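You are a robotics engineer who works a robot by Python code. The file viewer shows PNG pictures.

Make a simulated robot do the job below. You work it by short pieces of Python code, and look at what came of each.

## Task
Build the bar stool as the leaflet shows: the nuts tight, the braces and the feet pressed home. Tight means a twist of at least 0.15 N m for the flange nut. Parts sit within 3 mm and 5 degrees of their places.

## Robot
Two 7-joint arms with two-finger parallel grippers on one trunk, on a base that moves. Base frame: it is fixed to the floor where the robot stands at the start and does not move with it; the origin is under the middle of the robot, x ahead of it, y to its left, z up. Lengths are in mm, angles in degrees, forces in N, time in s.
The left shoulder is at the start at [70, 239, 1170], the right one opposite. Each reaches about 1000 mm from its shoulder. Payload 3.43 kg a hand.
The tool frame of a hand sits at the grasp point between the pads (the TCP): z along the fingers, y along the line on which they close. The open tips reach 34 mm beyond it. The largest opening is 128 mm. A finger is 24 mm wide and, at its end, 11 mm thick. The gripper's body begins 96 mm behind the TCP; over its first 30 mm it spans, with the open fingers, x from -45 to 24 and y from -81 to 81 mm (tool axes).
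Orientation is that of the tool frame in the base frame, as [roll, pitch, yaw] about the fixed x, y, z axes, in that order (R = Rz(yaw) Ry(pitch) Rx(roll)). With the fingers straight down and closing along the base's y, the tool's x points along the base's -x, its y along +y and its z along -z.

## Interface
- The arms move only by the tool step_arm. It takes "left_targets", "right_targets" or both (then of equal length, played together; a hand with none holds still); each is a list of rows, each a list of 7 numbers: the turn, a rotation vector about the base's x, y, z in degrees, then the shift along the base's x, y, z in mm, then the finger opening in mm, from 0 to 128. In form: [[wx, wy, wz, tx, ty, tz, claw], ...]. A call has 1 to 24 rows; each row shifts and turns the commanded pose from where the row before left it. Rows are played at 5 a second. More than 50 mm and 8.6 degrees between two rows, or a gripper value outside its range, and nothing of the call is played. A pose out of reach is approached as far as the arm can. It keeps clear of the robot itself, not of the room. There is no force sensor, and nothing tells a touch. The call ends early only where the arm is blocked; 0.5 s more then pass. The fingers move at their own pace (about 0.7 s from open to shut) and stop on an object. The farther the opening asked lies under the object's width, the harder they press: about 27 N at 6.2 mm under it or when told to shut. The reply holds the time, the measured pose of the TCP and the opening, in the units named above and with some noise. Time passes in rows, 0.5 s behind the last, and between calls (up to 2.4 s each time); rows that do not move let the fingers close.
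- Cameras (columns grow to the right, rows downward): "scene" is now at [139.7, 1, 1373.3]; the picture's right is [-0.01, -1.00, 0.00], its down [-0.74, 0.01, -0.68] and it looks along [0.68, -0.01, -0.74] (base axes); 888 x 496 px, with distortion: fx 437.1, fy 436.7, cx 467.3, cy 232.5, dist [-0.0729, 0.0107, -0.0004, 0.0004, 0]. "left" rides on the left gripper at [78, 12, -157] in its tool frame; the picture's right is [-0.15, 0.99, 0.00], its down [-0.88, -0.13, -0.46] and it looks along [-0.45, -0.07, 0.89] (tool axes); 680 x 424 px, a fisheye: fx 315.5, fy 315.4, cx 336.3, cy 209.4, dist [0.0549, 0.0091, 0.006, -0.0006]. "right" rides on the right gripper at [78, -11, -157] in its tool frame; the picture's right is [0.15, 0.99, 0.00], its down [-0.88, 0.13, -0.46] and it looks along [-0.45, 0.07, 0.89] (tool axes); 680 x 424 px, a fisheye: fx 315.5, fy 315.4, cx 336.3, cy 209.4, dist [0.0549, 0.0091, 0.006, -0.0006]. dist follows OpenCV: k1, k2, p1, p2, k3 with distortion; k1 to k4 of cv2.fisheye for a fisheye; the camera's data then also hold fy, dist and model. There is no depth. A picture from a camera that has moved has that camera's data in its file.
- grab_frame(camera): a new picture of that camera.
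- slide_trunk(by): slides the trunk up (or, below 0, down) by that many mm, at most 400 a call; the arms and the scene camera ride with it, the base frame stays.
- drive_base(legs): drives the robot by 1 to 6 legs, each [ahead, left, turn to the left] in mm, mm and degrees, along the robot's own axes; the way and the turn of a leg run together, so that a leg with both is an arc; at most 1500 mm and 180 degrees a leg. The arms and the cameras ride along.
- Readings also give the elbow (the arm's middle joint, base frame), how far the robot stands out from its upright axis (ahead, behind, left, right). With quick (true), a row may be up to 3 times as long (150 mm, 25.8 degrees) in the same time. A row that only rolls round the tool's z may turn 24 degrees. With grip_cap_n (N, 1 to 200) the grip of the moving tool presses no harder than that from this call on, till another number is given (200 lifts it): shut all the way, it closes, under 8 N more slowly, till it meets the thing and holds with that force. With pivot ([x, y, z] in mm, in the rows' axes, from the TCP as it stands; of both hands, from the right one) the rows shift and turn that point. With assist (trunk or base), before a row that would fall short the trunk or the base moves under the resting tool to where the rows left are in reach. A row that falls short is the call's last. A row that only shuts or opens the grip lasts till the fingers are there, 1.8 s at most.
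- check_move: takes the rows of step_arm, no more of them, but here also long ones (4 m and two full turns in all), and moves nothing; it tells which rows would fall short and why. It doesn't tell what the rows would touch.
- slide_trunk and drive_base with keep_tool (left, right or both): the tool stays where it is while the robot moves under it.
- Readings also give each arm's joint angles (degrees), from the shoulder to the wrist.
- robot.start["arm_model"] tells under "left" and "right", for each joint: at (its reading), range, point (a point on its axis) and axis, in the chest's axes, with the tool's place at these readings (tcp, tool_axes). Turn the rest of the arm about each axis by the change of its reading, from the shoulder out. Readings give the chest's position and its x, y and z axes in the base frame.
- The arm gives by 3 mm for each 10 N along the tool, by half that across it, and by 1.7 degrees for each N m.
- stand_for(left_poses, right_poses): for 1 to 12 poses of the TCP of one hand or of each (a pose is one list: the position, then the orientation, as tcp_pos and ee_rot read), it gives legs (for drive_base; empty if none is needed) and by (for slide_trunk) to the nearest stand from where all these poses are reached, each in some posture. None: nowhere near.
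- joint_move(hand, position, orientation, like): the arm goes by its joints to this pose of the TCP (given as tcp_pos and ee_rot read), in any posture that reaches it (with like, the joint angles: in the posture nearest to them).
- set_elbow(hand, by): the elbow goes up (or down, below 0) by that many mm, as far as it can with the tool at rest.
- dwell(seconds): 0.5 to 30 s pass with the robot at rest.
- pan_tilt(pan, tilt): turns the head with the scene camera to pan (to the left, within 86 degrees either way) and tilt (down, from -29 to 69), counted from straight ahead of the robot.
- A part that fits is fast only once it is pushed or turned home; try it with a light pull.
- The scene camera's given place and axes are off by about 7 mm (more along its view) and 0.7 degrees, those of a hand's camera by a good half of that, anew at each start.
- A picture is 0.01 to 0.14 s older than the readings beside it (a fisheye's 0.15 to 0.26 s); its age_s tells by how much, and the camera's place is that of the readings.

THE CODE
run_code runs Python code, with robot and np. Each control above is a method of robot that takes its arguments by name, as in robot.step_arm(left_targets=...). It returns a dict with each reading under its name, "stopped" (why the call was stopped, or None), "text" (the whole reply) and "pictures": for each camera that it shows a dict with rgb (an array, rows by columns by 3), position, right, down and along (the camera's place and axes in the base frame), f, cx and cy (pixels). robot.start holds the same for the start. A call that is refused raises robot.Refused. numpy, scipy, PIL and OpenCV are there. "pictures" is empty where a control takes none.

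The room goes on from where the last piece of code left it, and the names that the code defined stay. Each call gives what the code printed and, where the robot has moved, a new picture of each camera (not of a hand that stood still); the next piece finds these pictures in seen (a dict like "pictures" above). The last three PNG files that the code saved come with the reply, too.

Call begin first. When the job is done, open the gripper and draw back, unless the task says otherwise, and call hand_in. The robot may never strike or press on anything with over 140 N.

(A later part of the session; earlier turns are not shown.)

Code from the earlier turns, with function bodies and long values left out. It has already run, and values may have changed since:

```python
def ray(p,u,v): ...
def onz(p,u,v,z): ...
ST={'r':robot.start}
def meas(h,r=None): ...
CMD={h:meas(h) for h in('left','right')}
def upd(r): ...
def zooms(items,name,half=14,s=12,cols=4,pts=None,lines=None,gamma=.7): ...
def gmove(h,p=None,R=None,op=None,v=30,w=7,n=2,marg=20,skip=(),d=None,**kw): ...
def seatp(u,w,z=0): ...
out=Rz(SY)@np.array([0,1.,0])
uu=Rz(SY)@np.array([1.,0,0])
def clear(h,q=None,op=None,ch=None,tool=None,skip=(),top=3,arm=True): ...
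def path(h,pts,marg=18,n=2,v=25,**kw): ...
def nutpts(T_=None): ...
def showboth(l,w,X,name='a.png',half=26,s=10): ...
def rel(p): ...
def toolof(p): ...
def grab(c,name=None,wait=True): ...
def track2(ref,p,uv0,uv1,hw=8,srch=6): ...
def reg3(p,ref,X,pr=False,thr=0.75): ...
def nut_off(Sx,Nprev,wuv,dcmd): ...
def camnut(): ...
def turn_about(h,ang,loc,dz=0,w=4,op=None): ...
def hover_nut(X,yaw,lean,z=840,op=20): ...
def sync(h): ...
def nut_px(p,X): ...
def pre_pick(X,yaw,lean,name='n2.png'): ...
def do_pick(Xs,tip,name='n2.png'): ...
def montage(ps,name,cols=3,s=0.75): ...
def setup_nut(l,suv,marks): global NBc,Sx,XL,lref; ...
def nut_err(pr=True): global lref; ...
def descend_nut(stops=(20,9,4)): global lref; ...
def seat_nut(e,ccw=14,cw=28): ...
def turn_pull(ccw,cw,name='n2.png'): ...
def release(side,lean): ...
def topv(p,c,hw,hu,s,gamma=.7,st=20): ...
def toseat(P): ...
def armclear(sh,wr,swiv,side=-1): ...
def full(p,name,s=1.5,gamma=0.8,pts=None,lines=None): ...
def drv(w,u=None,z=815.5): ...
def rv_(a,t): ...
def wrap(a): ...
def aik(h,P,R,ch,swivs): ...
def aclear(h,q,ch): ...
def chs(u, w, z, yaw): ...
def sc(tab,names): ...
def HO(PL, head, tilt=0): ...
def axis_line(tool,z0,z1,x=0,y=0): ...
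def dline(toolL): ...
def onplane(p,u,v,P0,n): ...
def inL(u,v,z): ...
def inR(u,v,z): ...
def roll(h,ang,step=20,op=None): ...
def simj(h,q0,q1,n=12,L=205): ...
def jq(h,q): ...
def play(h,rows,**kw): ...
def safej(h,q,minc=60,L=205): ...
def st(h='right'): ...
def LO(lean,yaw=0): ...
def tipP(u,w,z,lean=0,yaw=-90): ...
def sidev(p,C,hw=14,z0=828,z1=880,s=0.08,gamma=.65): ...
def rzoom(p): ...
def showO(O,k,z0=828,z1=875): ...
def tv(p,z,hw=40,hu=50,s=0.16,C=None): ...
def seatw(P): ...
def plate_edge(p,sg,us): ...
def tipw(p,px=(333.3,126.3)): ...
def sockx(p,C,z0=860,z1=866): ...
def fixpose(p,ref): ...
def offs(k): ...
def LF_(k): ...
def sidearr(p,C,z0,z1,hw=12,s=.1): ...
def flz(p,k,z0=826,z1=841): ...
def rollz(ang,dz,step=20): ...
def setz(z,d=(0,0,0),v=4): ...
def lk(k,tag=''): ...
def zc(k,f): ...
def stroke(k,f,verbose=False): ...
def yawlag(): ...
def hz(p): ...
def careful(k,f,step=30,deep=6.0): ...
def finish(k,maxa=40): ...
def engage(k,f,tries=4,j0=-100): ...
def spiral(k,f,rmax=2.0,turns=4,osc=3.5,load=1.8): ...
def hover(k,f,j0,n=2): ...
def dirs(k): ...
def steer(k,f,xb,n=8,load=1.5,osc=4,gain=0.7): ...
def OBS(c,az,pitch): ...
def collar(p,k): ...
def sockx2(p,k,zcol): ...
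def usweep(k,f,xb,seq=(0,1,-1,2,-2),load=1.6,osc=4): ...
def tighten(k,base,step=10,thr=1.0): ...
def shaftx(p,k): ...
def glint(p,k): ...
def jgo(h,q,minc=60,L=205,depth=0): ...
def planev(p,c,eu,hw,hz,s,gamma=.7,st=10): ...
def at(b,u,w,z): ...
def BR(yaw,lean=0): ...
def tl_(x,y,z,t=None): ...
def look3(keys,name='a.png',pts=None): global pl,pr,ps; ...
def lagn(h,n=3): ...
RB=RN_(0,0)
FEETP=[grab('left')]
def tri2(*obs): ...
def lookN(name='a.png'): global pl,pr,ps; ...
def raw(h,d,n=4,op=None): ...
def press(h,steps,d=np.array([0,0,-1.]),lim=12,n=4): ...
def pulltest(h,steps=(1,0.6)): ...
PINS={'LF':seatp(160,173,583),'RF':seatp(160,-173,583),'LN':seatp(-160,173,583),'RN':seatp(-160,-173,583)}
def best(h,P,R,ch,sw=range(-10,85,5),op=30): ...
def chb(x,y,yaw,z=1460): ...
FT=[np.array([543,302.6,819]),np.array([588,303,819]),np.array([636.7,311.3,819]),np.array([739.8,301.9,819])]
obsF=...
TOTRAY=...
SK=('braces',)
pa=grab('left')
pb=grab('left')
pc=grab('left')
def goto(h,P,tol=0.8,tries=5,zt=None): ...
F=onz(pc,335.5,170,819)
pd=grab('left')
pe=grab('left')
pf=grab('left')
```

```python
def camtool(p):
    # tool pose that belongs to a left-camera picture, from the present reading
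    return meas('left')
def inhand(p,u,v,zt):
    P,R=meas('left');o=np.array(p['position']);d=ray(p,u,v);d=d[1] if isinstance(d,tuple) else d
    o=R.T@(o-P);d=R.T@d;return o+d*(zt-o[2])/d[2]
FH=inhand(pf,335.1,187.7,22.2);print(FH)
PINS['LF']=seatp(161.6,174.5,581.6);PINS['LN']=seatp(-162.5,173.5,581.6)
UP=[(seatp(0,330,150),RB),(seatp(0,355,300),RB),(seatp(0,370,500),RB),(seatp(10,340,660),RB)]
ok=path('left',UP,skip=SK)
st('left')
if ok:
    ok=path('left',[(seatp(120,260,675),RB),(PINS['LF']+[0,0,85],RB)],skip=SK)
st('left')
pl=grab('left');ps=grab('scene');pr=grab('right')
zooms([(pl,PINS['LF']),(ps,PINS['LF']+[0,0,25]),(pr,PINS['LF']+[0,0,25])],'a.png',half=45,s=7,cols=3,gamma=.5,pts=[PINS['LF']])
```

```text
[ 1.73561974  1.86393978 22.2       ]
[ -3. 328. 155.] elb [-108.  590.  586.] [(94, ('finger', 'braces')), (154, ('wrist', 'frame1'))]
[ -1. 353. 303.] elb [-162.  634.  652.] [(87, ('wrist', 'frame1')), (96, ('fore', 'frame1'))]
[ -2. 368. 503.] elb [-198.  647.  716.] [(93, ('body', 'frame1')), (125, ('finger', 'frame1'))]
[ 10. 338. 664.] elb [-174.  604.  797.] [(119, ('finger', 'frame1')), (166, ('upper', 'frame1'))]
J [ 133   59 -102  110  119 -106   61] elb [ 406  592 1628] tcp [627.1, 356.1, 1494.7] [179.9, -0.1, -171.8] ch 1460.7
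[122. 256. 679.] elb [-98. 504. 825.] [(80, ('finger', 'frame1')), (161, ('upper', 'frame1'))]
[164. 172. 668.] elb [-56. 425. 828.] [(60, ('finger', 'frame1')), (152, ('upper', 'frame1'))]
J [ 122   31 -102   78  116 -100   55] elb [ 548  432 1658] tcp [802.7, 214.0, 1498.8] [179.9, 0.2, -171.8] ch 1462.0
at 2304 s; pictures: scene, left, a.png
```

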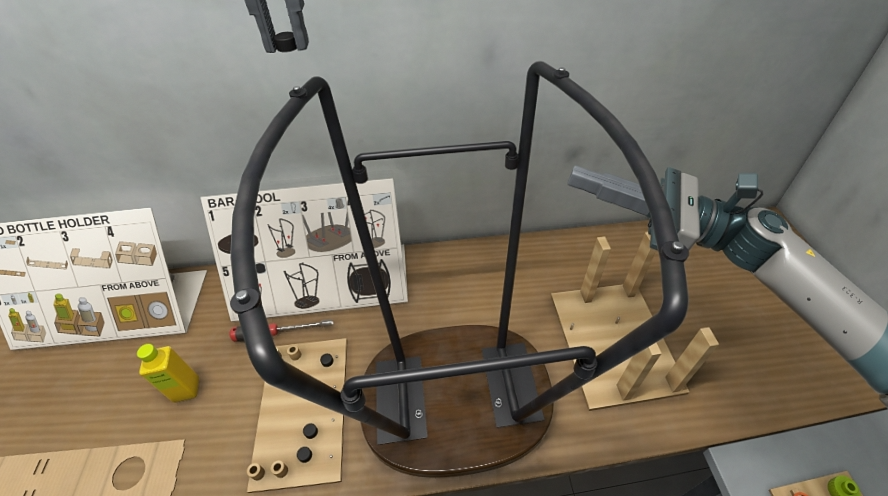

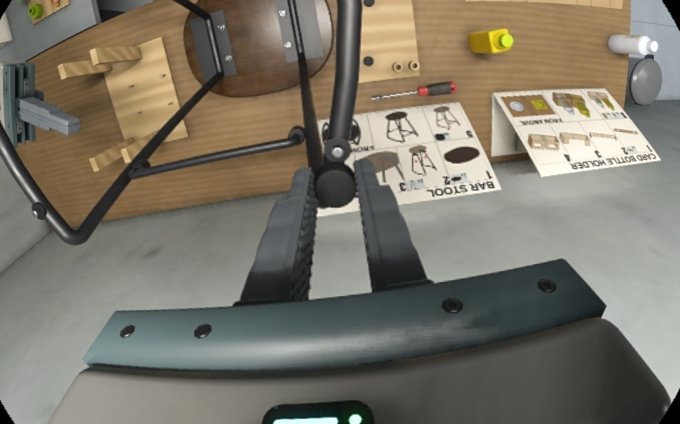

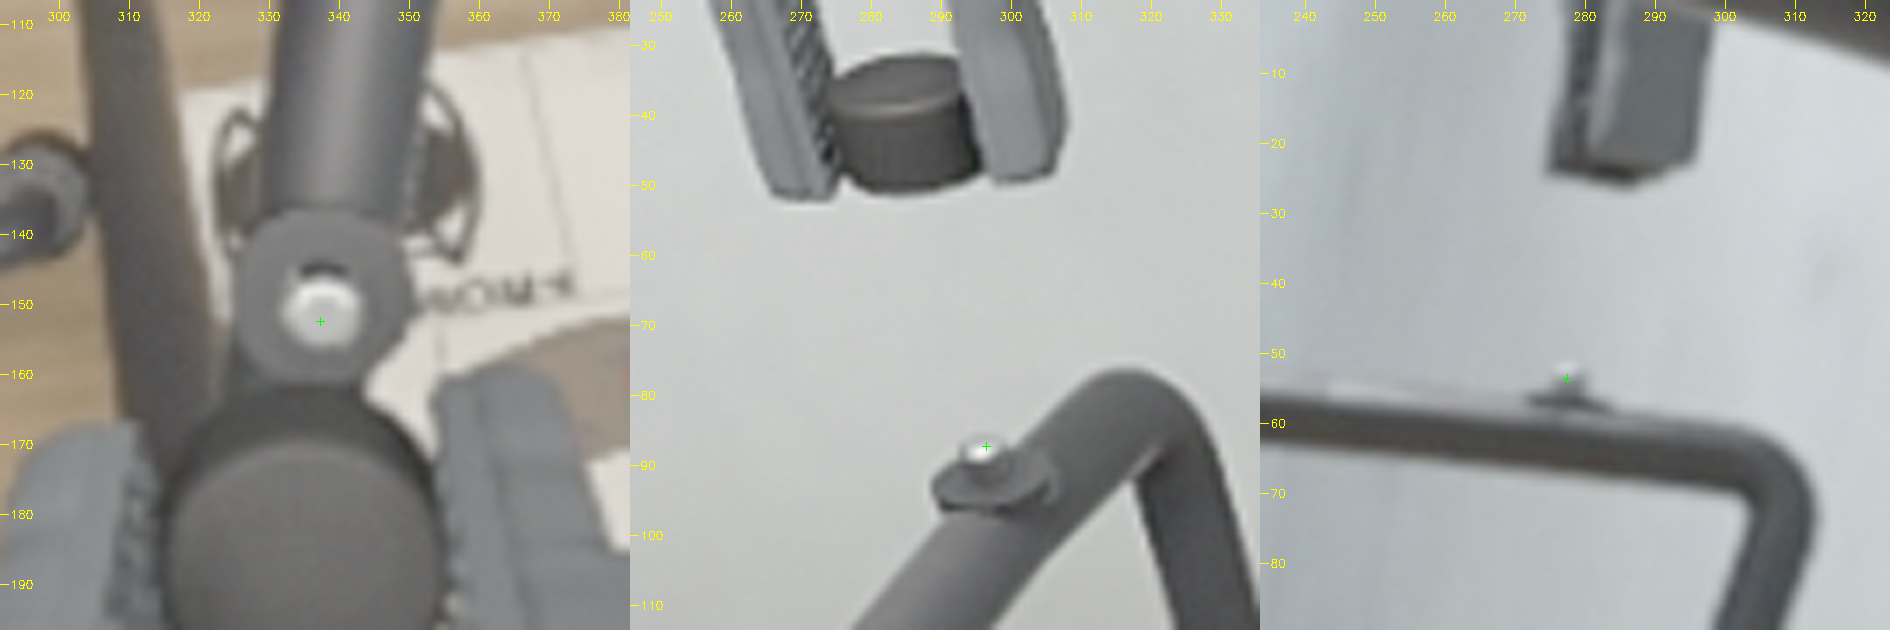

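```python
def footb():
    P,R=meas('left');return P+R@np.array([FH[0],FH[1],FH[2]+13])
def lookF(k,name='a.png',dz=12,half=30,s=10,right=True):
    global pl,ps,pr
    pl=grab('left');ps=grab('scene')
    it=[(pl,PINS[k]-[0,0,0]),(ps,PINS[k]+[0,0,dz])]
    if right: pr=grab('right');it.append((pr,PINS[k]+[0,0,dz]))
    zooms(it,name,half=half,s=s,cols=3,gamma=.5,pts=[PINS[k],footb()])
    print('foot bottom - pin top (seat axes)',(toseat(footb())-toseat(PINS[k])).round(1),ST['r']['left_ee_rot'])
X=onz(pl,337.7,151.3,PINS['LF'][2]);print(toseat(X).round(1),(toseat(footb())-toseat(X)).round(1))
PINS['LF']=X
def tcpfor(k,gap): 
    R=meas('left')[1];return PINS[k]+[0,0,gap]-R@np.array([FH[0],FH[1],FH[2]+13])
print(goto('left',tcpfor('LF',38),zt=2))
lookF('LF',dz=18)
```

```text
[160.7 175.  581.6] [ 2.  -1.6 51.2]
[-0.17734928 -0.06211662  1.40033118]
foot bottom - pin top (seat axes) [-0.2 -0.1 39.4] [179.9, 0.1, -171.8]
at 2311 s; pictures: scene, left, a.png
```

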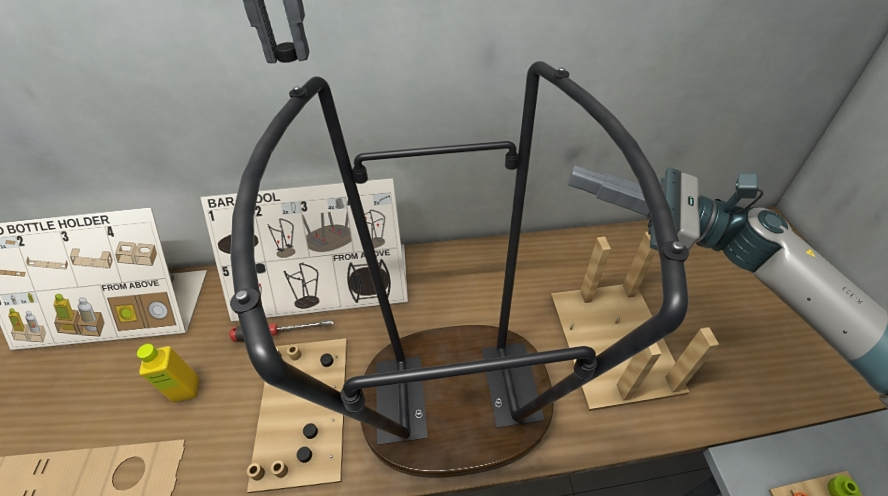

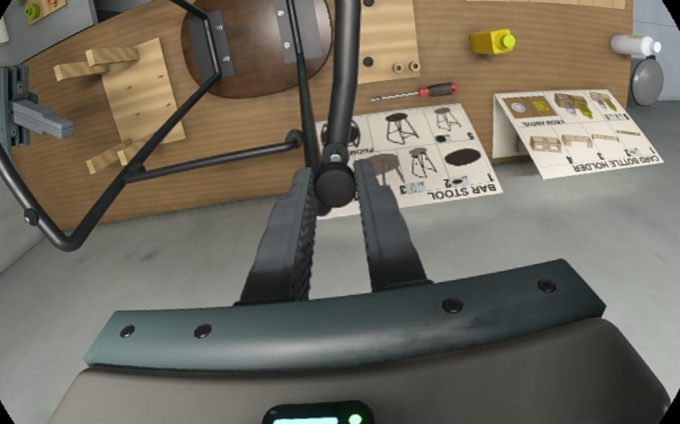

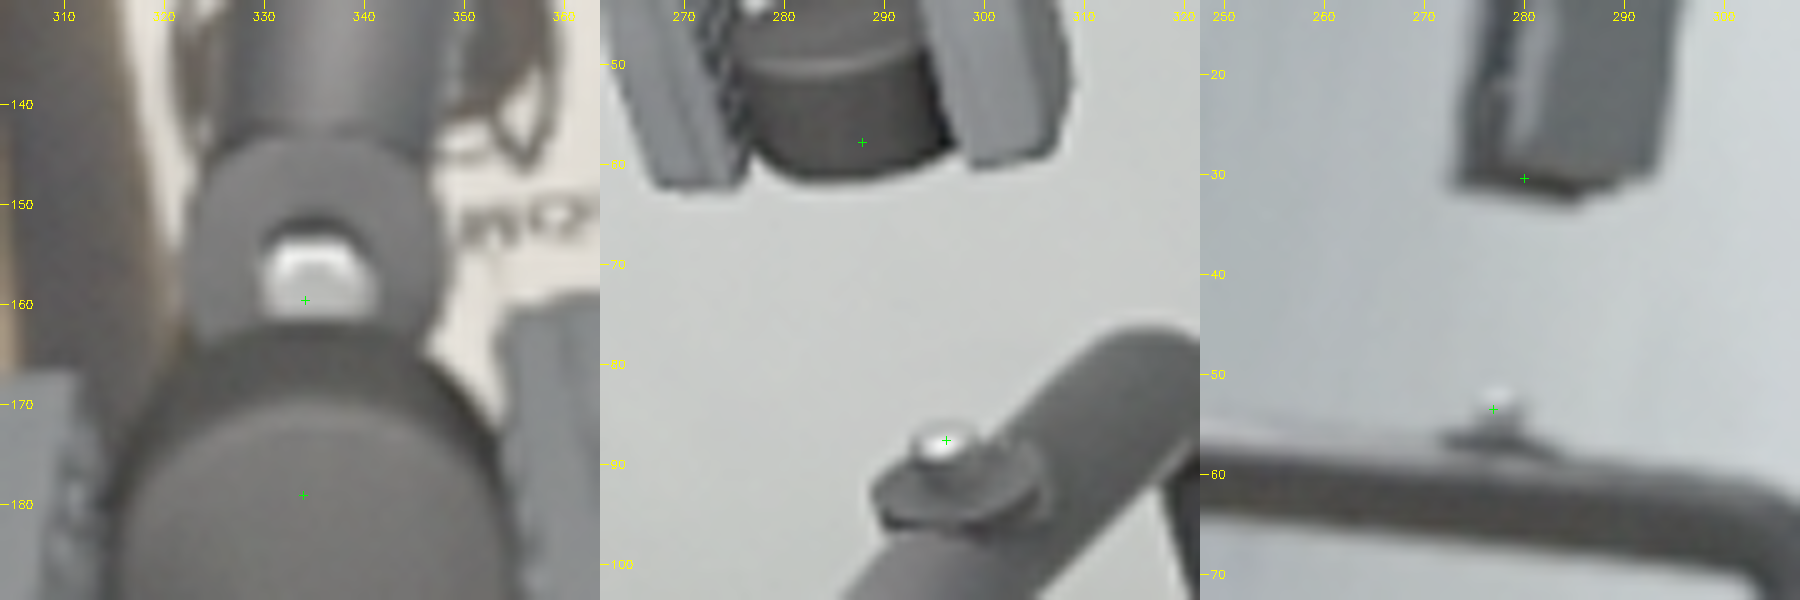

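```python
X2=onz(pl,335.3,158.6,PINS['LF'][2]);print(toseat(X2).round(1))
PINS['LF']=(PINS['LF']+X2)/2
raw('left',[0,0,-30],n=8)
print(goto('left',tcpfor('LF',4),tol=0.7,zt=1.5))
lookF('LF',dz=5,half=22,s=14)
```

```text
[160.1 176.1 581.6]
[ 0.01719476  0.46068935 -1.1966932 ]
foot bottom - pin top (seat axes) [0.2 0.4 2.7] [179.9, 0.1, -171.8]
at 2317 s; pictures: scene, left, a.png
```

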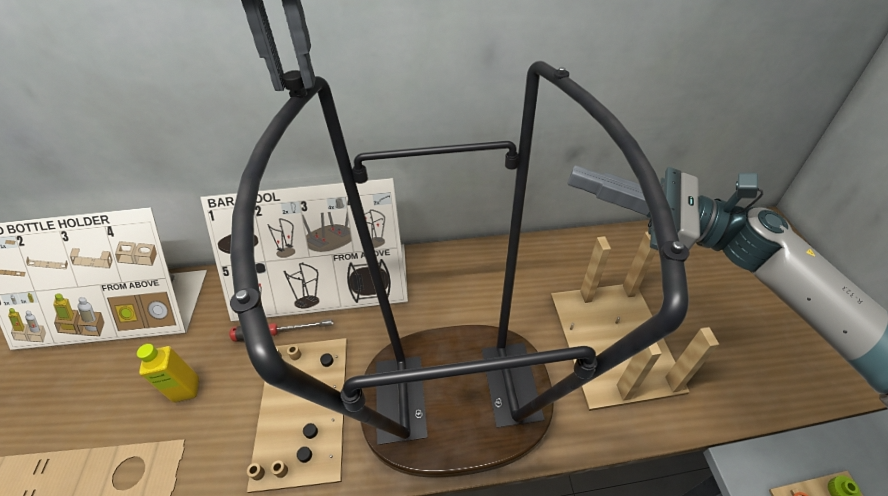

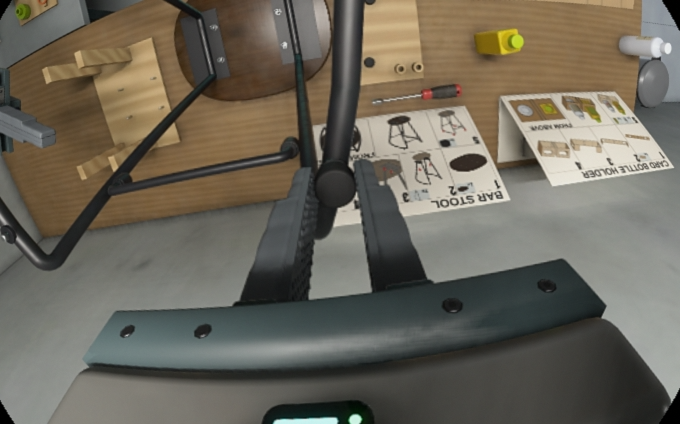

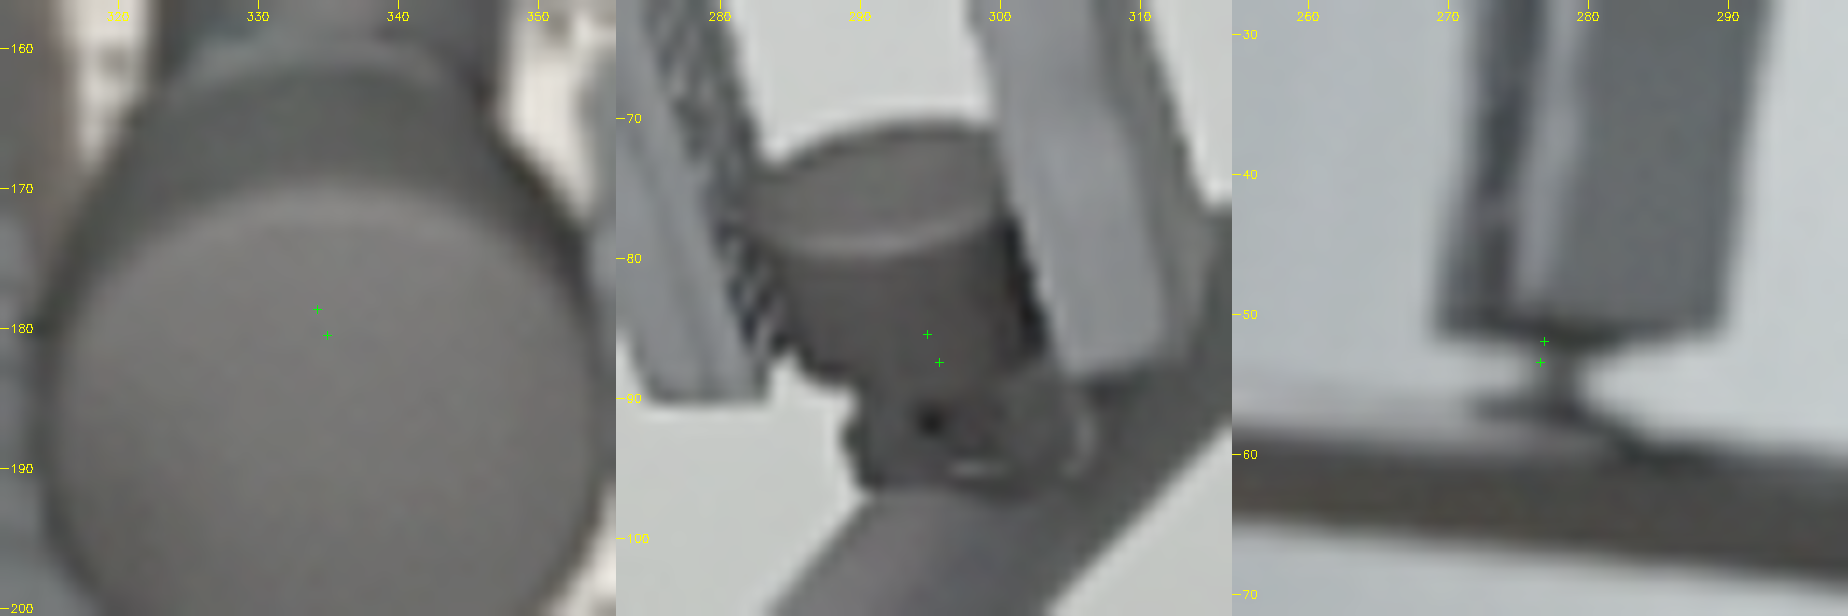

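```python
def lower(k,steps,lim):
    base=(meas('left')[0]-CMD['left'][0])[2]
    for s in steps:
        r=raw('left',[0,0,-s],n=3)
        lag=(meas('left')[0]-CMD['left'][0])
        print('  lag',lag.round(1),'rel',(toseat(footb())-toseat(PINS[k])).round(1),ST['r']['left_ee_rot'],ST['r']['left_opening'],r['stopped'])
        if lag[2]>=lim or r['stopped']: break
print((meas('left')[0]-CMD['left'][0]).round(1))
raw('left',-out*0.5,n=3)
lower('LF',[2,2,2,2,2,2],lim=6)
lookF('LF',dz=0,half=22,s=14)
```

```text
[-1.2 -0.5  3. ]
  lag [0.3 0.4 3.3] rel [1.9 0.6 1. ] [179.9, 0.1, -171.8] 25.0 None
  lag [0.1 0.5 5.3] rel [1.8 0.7 1. ] [179.9, 0.2, -171.8] 25.0 None
  lag [-0.1  0.4  7.3] rel [1.5 0.7 1. ] [179.9, 0.2, -171.6] 25.0 None
foot bottom - pin top (seat axes) [1.4 0.7 1. ] [179.9, 0.2, -171.7]
at 2321 s; pictures: scene, a.png
```

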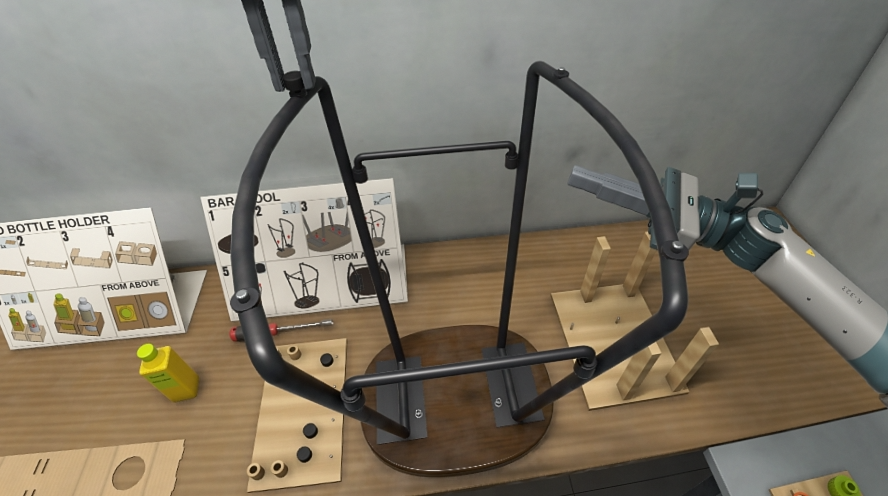

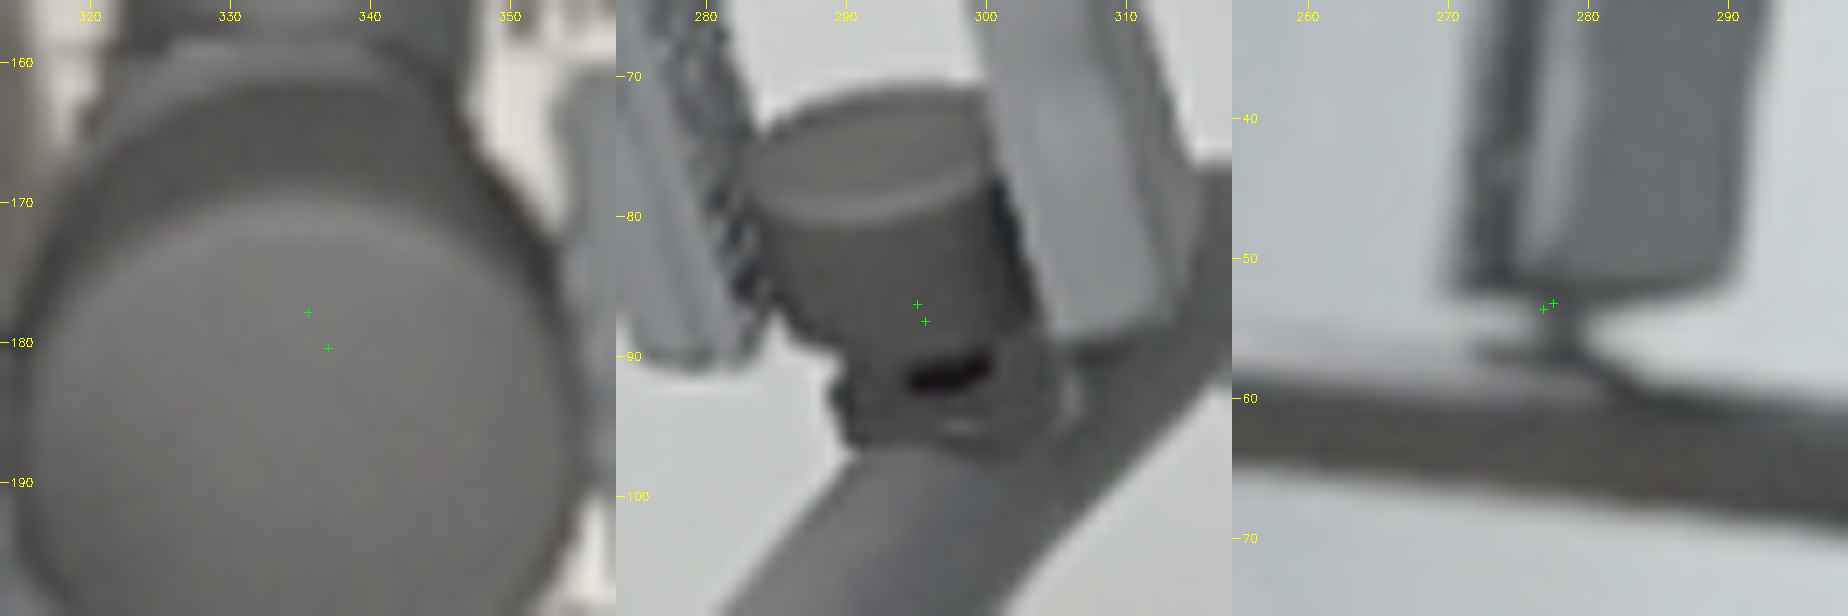

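```python
raw('left',[0,0,2.3],n=3)
def rel(k): return (toseat(footb())-toseat(PINS[k])).round(1)
print(rel('LF'),(meas('left')[0]-CMD['left'][0]).round(1))
for i in range(3):
    raw('left',(-uu*2.4-out*1.1)/3,n=3)
    print(rel('LF'),(meas('left')[0]-CMD['left'][0]).round(1))
    if rel('LF')[2]<-0.7: break
lookF('LF',dz=0,half=22,s=14)
```

```text
[1.5 0.7 1. ] [-0.2  0.4  5. ]
[-0.8  0.4 -1.3] [-1.6  0.3  2.7]
foot bottom - pin top (seat axes) [-0.4  0.5 -1.1] [179.9, 0.1, -171.8]
at 2324 s; pictures: scene, a.png
```

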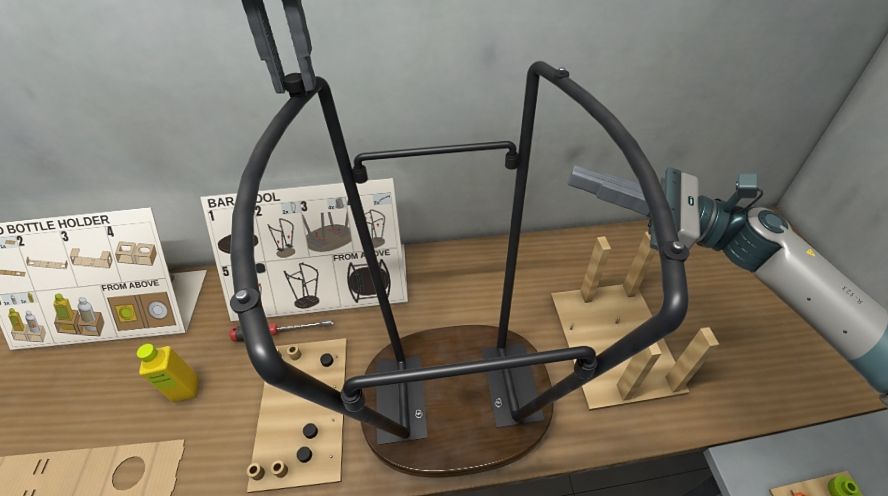

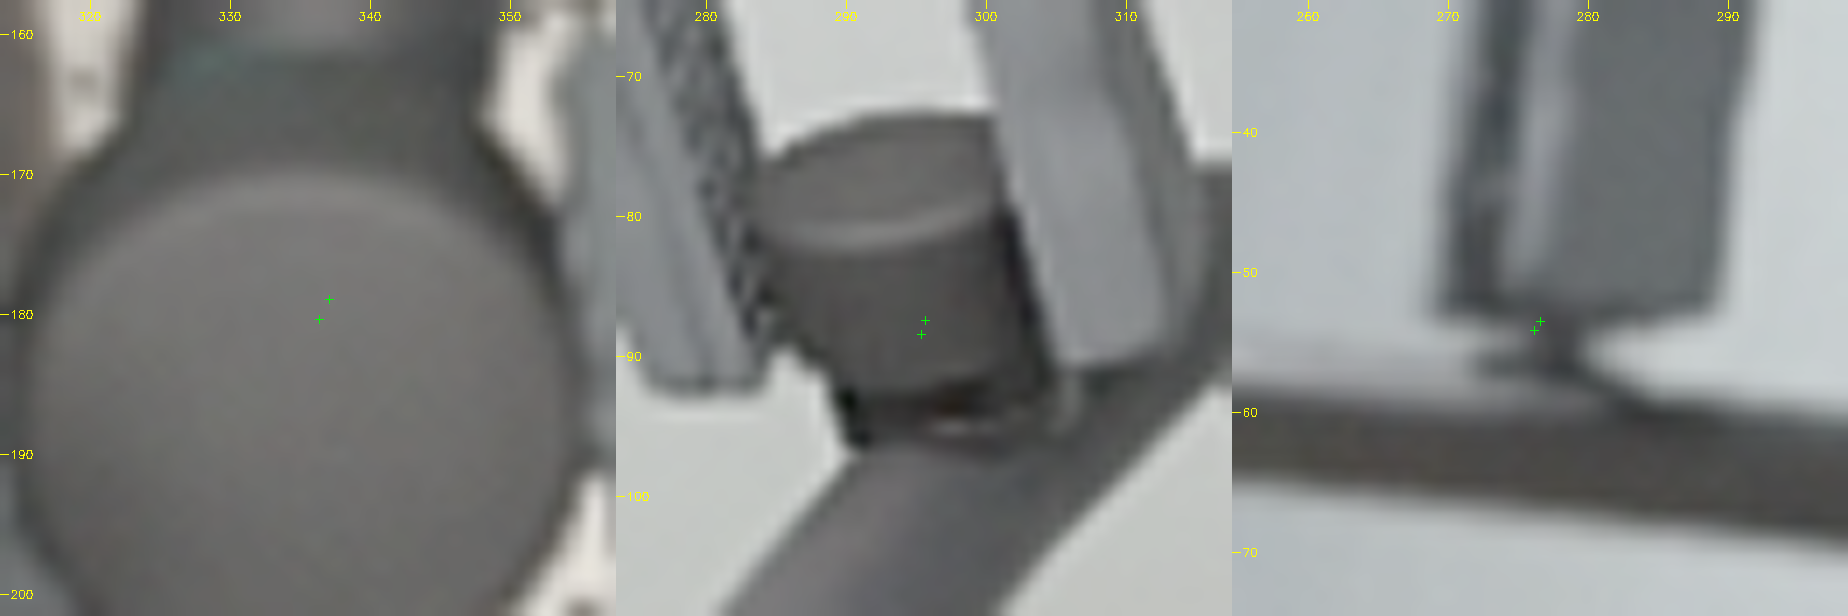

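```python
lower('LF',[2,2,2,2,2,2,1.5],lim=9.3)
lookF('LF',dz=0,half=22,s=14)
```

```text
lag [-0.8 -0.7  5.7] rel [-0.1 -0.7 -0.3] [179.9, 0.1, -171.8] 25.0 None
  lag [-1.6 -0.6  3.2] rel [-0.9 -0.5 -4.8] [179.9, 0.1, -171.8] 25.0 None
  lag [-1.5  0.1  4.3] rel [-0.6  0.  -5.7] [-179.9, 0.2, -171.7] 25.0 None
  lag [-1.5  0.1  6.3] rel [-0.6 -0.  -5.7] [-179.8, 0.2, -171.7] 25.0 None
  lag [-1.5 -0.   8.3] rel [-0.6 -0.1 -5.7] [-179.9, 0.3, -171.7] 25.0 None
  lag [-1.5 -0.  10.3] rel [-0.7 -0.  -5.7] [-179.9, 0.2, -171.8] 25.0 None
foot bottom - pin top (seat axes) [-0.7 -0.1 -5.8] [-179.9, 0.1, -171.8]
at 2331 s; pictures: scene, left, a.png
```

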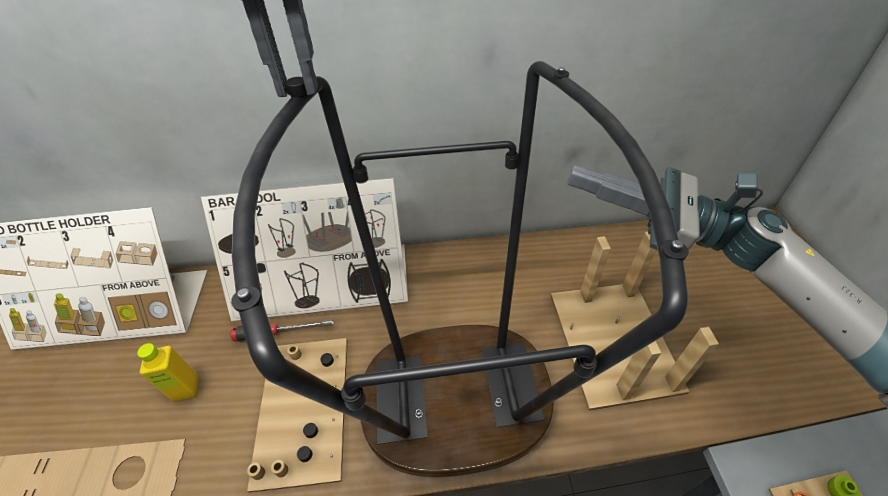

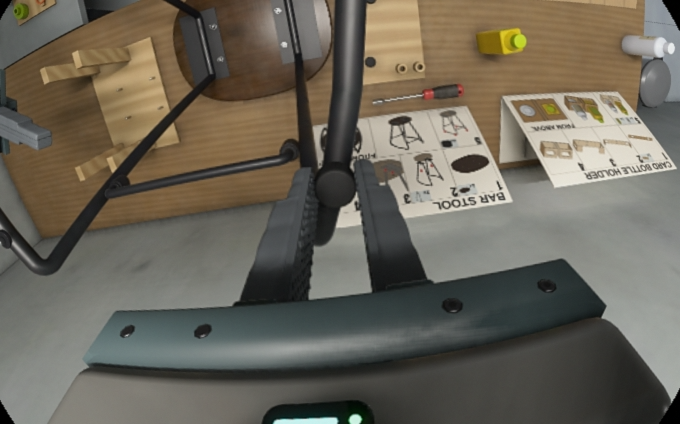

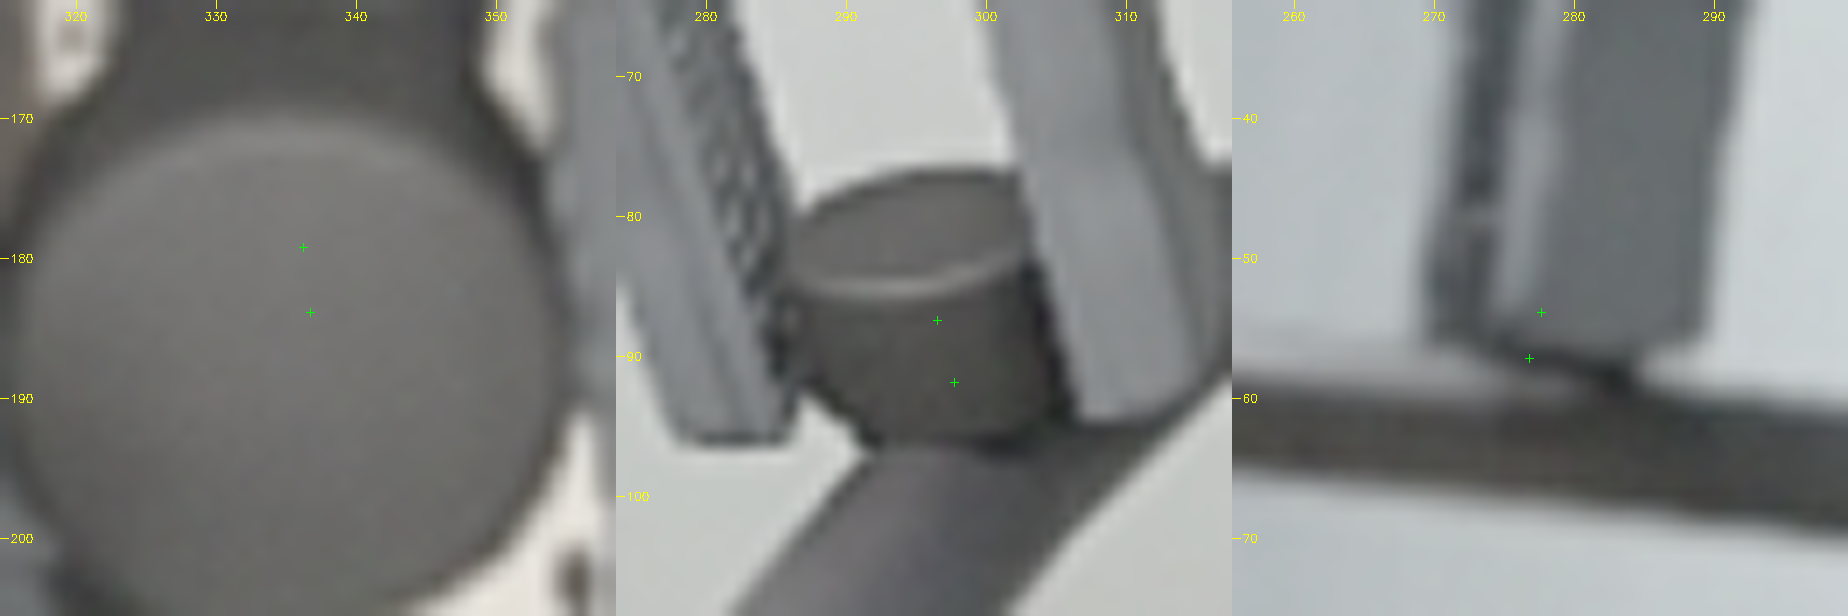

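```python
raw('left',[0,0,5],n=4);print(rel('LF'),(meas('left')[0]-CMD['left'][0]).round(1))
for s in [2,1,0.7,0.7]:
    raw('left',[0,0,s],n=3);r=robot.dwell(seconds=1);upd(r);print(rel('LF'),(meas('left')[0]-CMD['left'][0]).round(1))
lookF('LF',dz=0,half=22,s=14)
```

```text
[-0.7  0.1 -5.8] [-1.5 -0.   5.2]
[-0.7  0.  -5.8] [-1.4 -0.   3.2]
[-0.7  0.1 -5.8] [-1.4 -0.   2.2]
[-0.7  0.1 -5.7] [-1.4 -0.   1.6]
[-0.6  0.  -5.5] [-1.3 -0.   1.1]
foot bottom - pin top (seat axes) [-0.6  0.  -5.3] [179.9, -0.1, -171.9]
at 2340 s; pictures: scene, a.png
```

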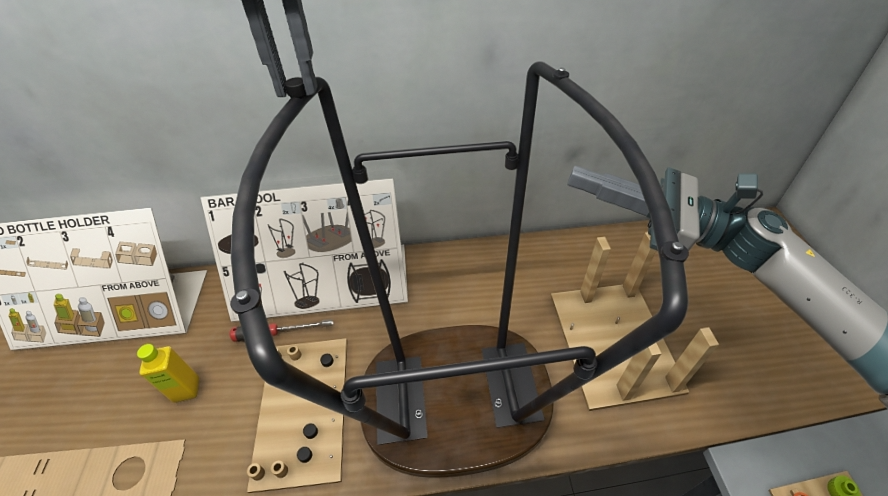

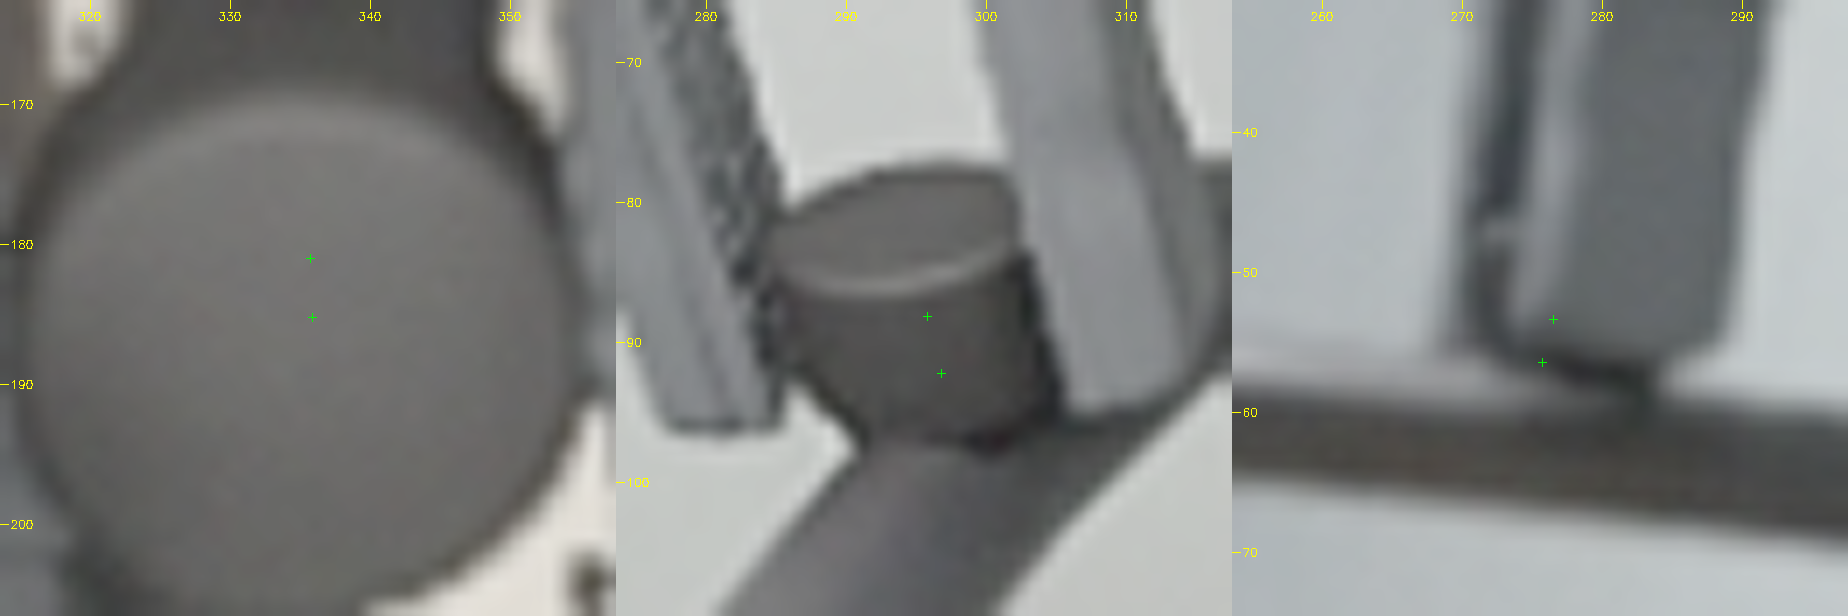

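```python
raw('left',[0,0,-4],n=3);print(rel('LF'),(meas('left')[0]-CMD['left'][0]).round(1))
PG={'LF':(meas('left')[0].copy(),CMD['left'][0]+[0,0,2])}
raw('left',[0,0,0],op=40,n=3)
raw('left',[0,0,24],n=6)
pg=grab('left')
raw('left',[0,0,0],op=0,n=4)
raw('left',-uu*1.7,n=3)
print('free',(meas('left')[0]-CMD['left'][0]).round(1),toseat(meas('left')[0]).round(1))
ps0=grab('scene')
press('left',[8,4,3,3,2,2,2,2],lim=16)
r=robot.dwell(seconds=1);upd(r)
lookF('LF',dz=5,half=22,s=14)
raw('left',[0,0,22],n=8)
print('free',(meas('left')[0]-CMD['left'][0]).round(1),toseat(meas('left')[0]).round(1))
```

```text
[-0.6  0.  -5.2] [-1.3 -0.1  5.4]
free [-0.1 -0.7  4.4] [161.  172.8 634.6]
  lag [-1.5  0.2  3.9] [159.7 173.9 626.1] [179.7, -0.1, -171.9] None
  lag [-1.8  0.3  7.9] [159.4 174.1 626.1] [179.8, 0.3, -171.9] None
  lag [-1.8  0.3 10.8] [159.4 174.1 626. ] [179.8, 0.3, -171.9] None
  lag [-1.9 -0.  13.8] [159.3 173.8 626. ] [179.9, 0.5, -171.8] None
  lag [-2.  -0.1 15.8] [159.2 173.7 626. ] [179.9, 0.6, -171.8] None
  lag [-2.7 -1.6 18.4] [158.3 172.3 626.6] [180.0, 0.6, -171.9] None
foot bottom - pin top (seat axes) [-3.6 -1.   9.8] [180.0, 0.5, -172.0]
free [-0.8  0.7  3. ] [160.5 174.3 633.2]
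at 2357 s; pictures: scene, left, a.png
```

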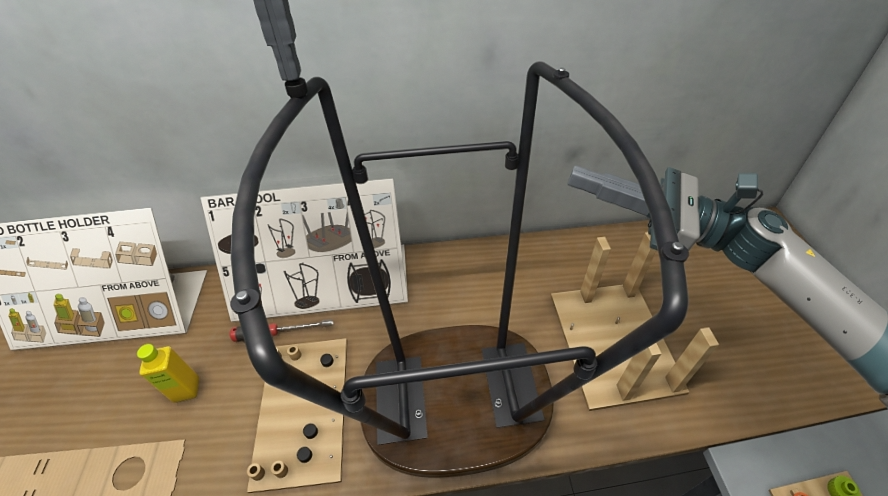

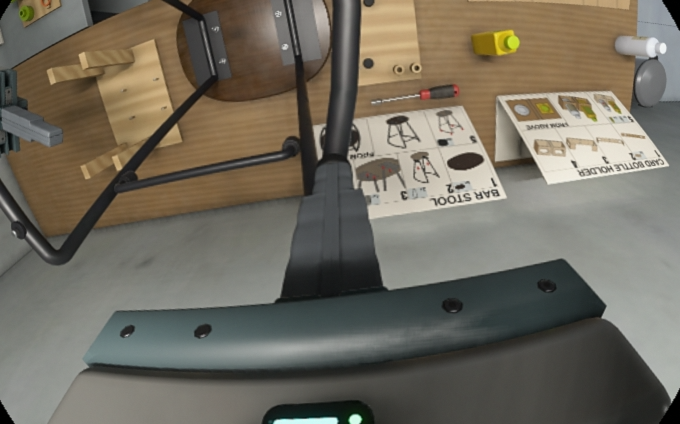

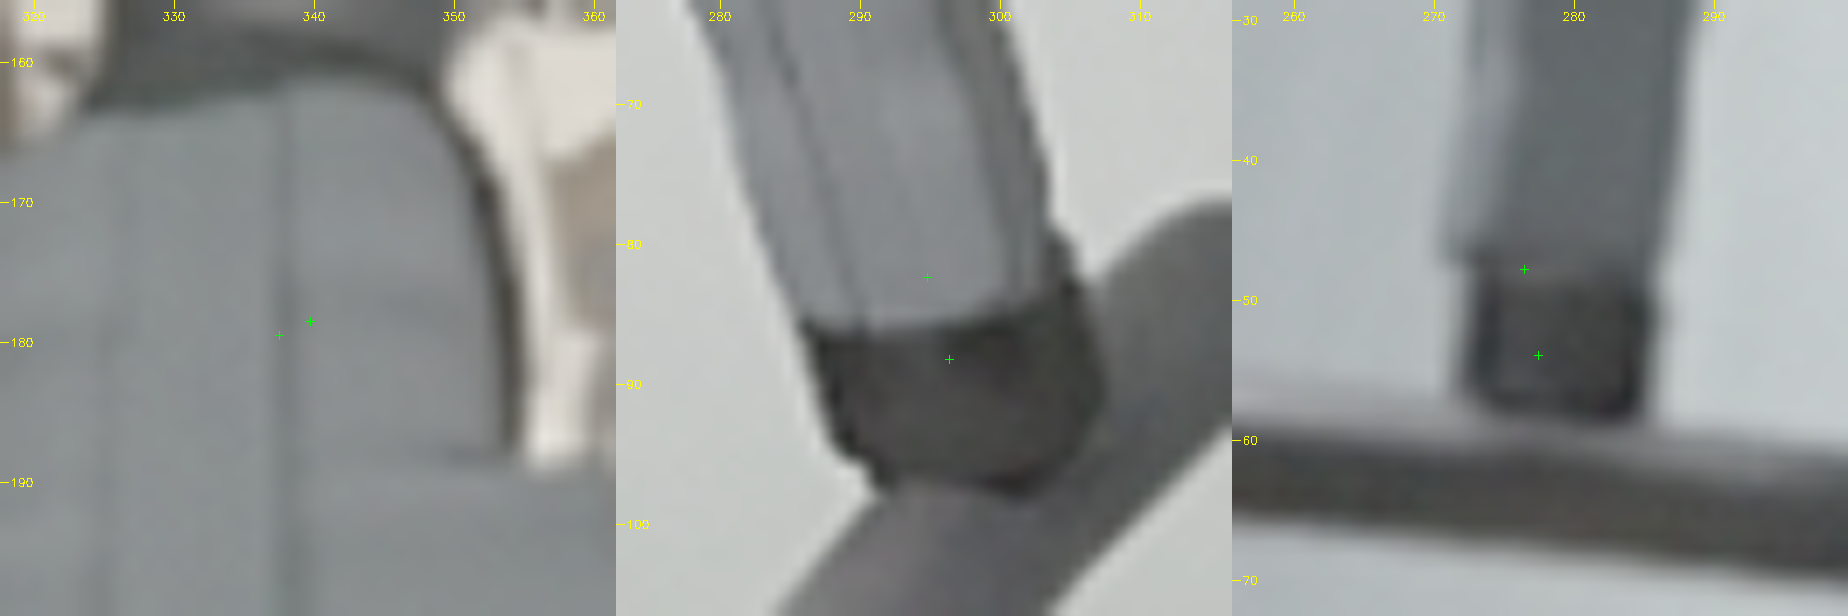

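```python
raw('left',uu*1.7,op=40,n=4)
raw('left',[0,0,-24],n=6)
print(goto('left',PG['LF'][0]*[1,1,0]+[0,0,seatp(0,0,612)[2]],tol=0.8,zt=1.2))
raw('left',[0,0,0],op=29,n=2);raw('left',[0,0,0],op=0,n=4)
print('grip',ST['r']['left_opening'],(meas('left')[0]-CMD['left'][0]).round(1),toseat(meas('left')[0]).round(1))
print('holds',pulltest('left',(1,0.6)))
print((meas('left')[0]-CMD['left'][0]).round(1),toseat(meas('left')[0]).round(1))
raw('left',[0,0,0],op=40,n=3)
raw('left',[0,0,40],n=6)
lookF('LF',dz=5,half=22,s=14)
```

```text
[-0.3  0.4 -0.9]
grip 25.3 [-1.1 -0.2  5. ] [161.7 173.4 611.2]
  pull 1 [ 0.1  0.9 -1. ]
  pull 1.6 [ 0.1  0.9 -0.9]
holds False
[-1.   0.7  4.6] [162.  174.3 610.3]
foot bottom - pin top (seat axes) [-1.4 -0.9 31.7] [179.7, 0.2, -171.5]
at 2371 s; pictures: scene, left, a.png
```

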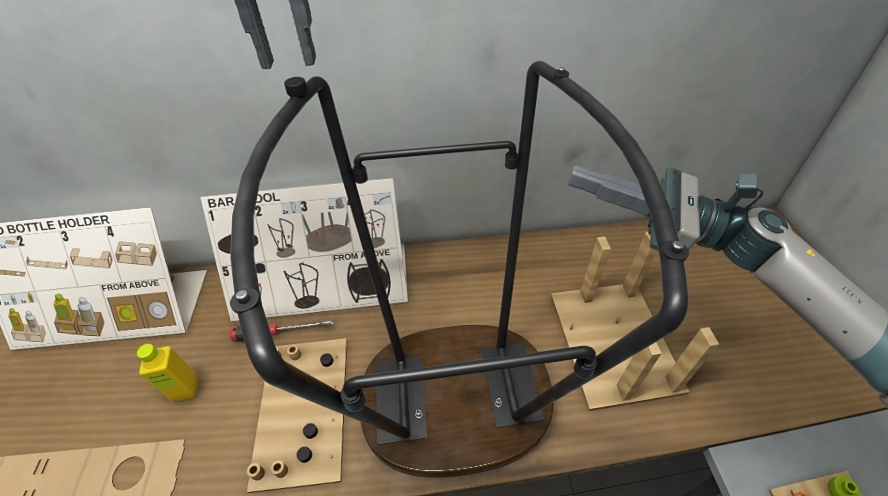

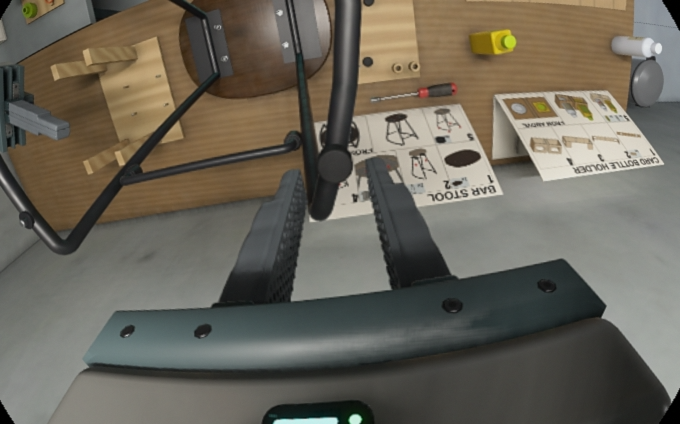

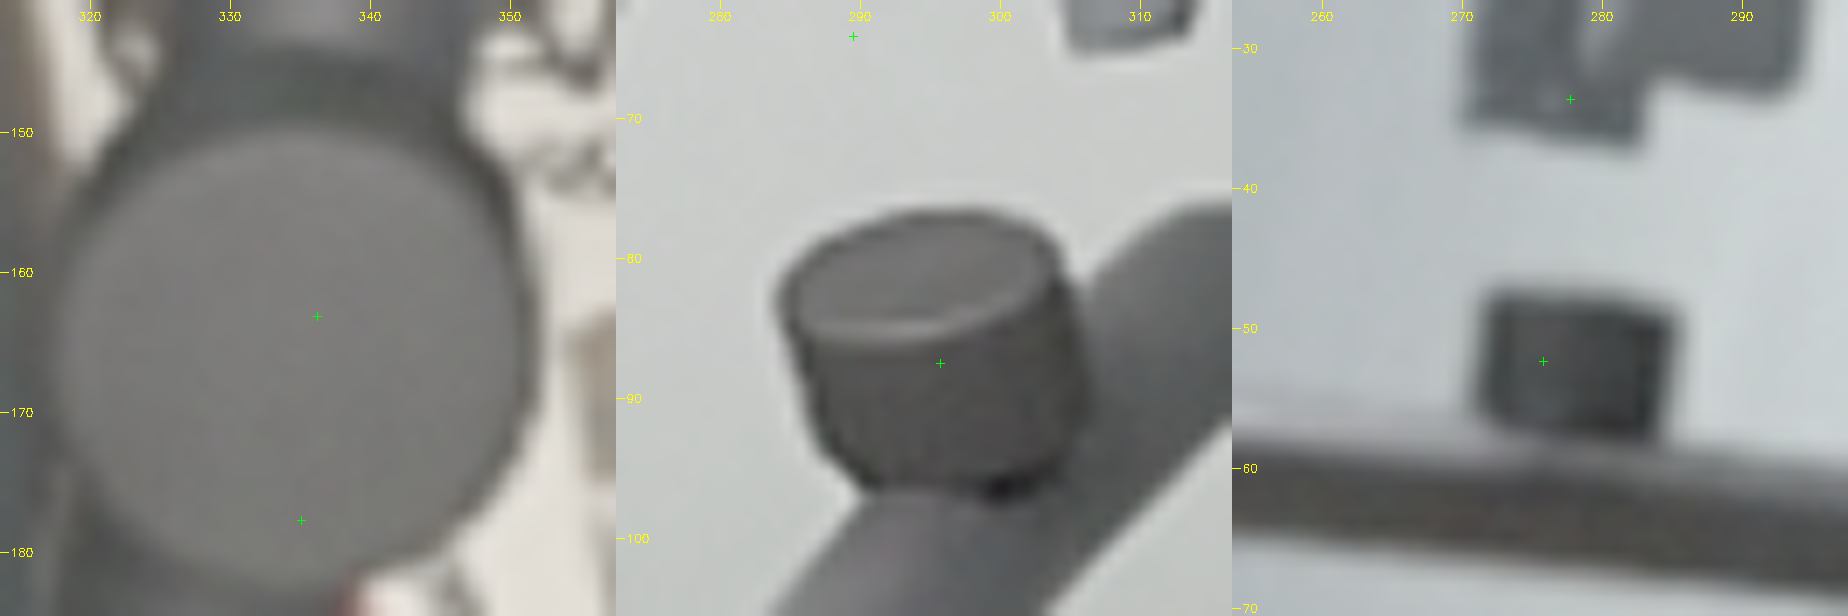

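```python
raw('left',[0,0,-38],n=6)
print(goto('left',seatp(161.8,174.3,612),tol=0.8,zt=1.2))
raw('left',[0,0,0],op=29,n=2);raw('left',[0,0,0],op=0,n=4)
r=robot.dwell(seconds=1);upd(r)
print('grip',ST['r']['left_opening'],(meas('left')[0]-CMD['left'][0]).round(1),toseat(meas('left')[0]).round(1))
A=[grab('scene')];tot=0
for s in [0.7]*4:
    raw('left',[0,0,s],n=3);tot+=s;r=robot.dwell(seconds=1);upd(r)
    print(round(tot,1),(meas('left')[0]-CMD['left'][0]).round(1),toseat(meas('left')[0]).round(1));A.append(grab('scene'))
zooms([(a,(295,88)) for a in A],'a.png',half=18,s=11,cols=5,gamma=.5)
```

```text
[0.17440954 0.33146771 0.4       ]
grip 25.0 [-0.8 -1.9  3.7] [161.2 172.7 612.7]
0.7 [-0.8 -1.9  3. ] [161.2 172.7 612.7]
1.4 [-0.9 -1.8  2.3] [161.2 172.8 612.7]
2.1 [-0.9 -1.8  1.6] [161.2 172.8 612.7]
2.8 [-0.8 -1.8  1. ] [161.3 172.8 612.8]
at 2389 s; pictures: scene, left, a.png
```

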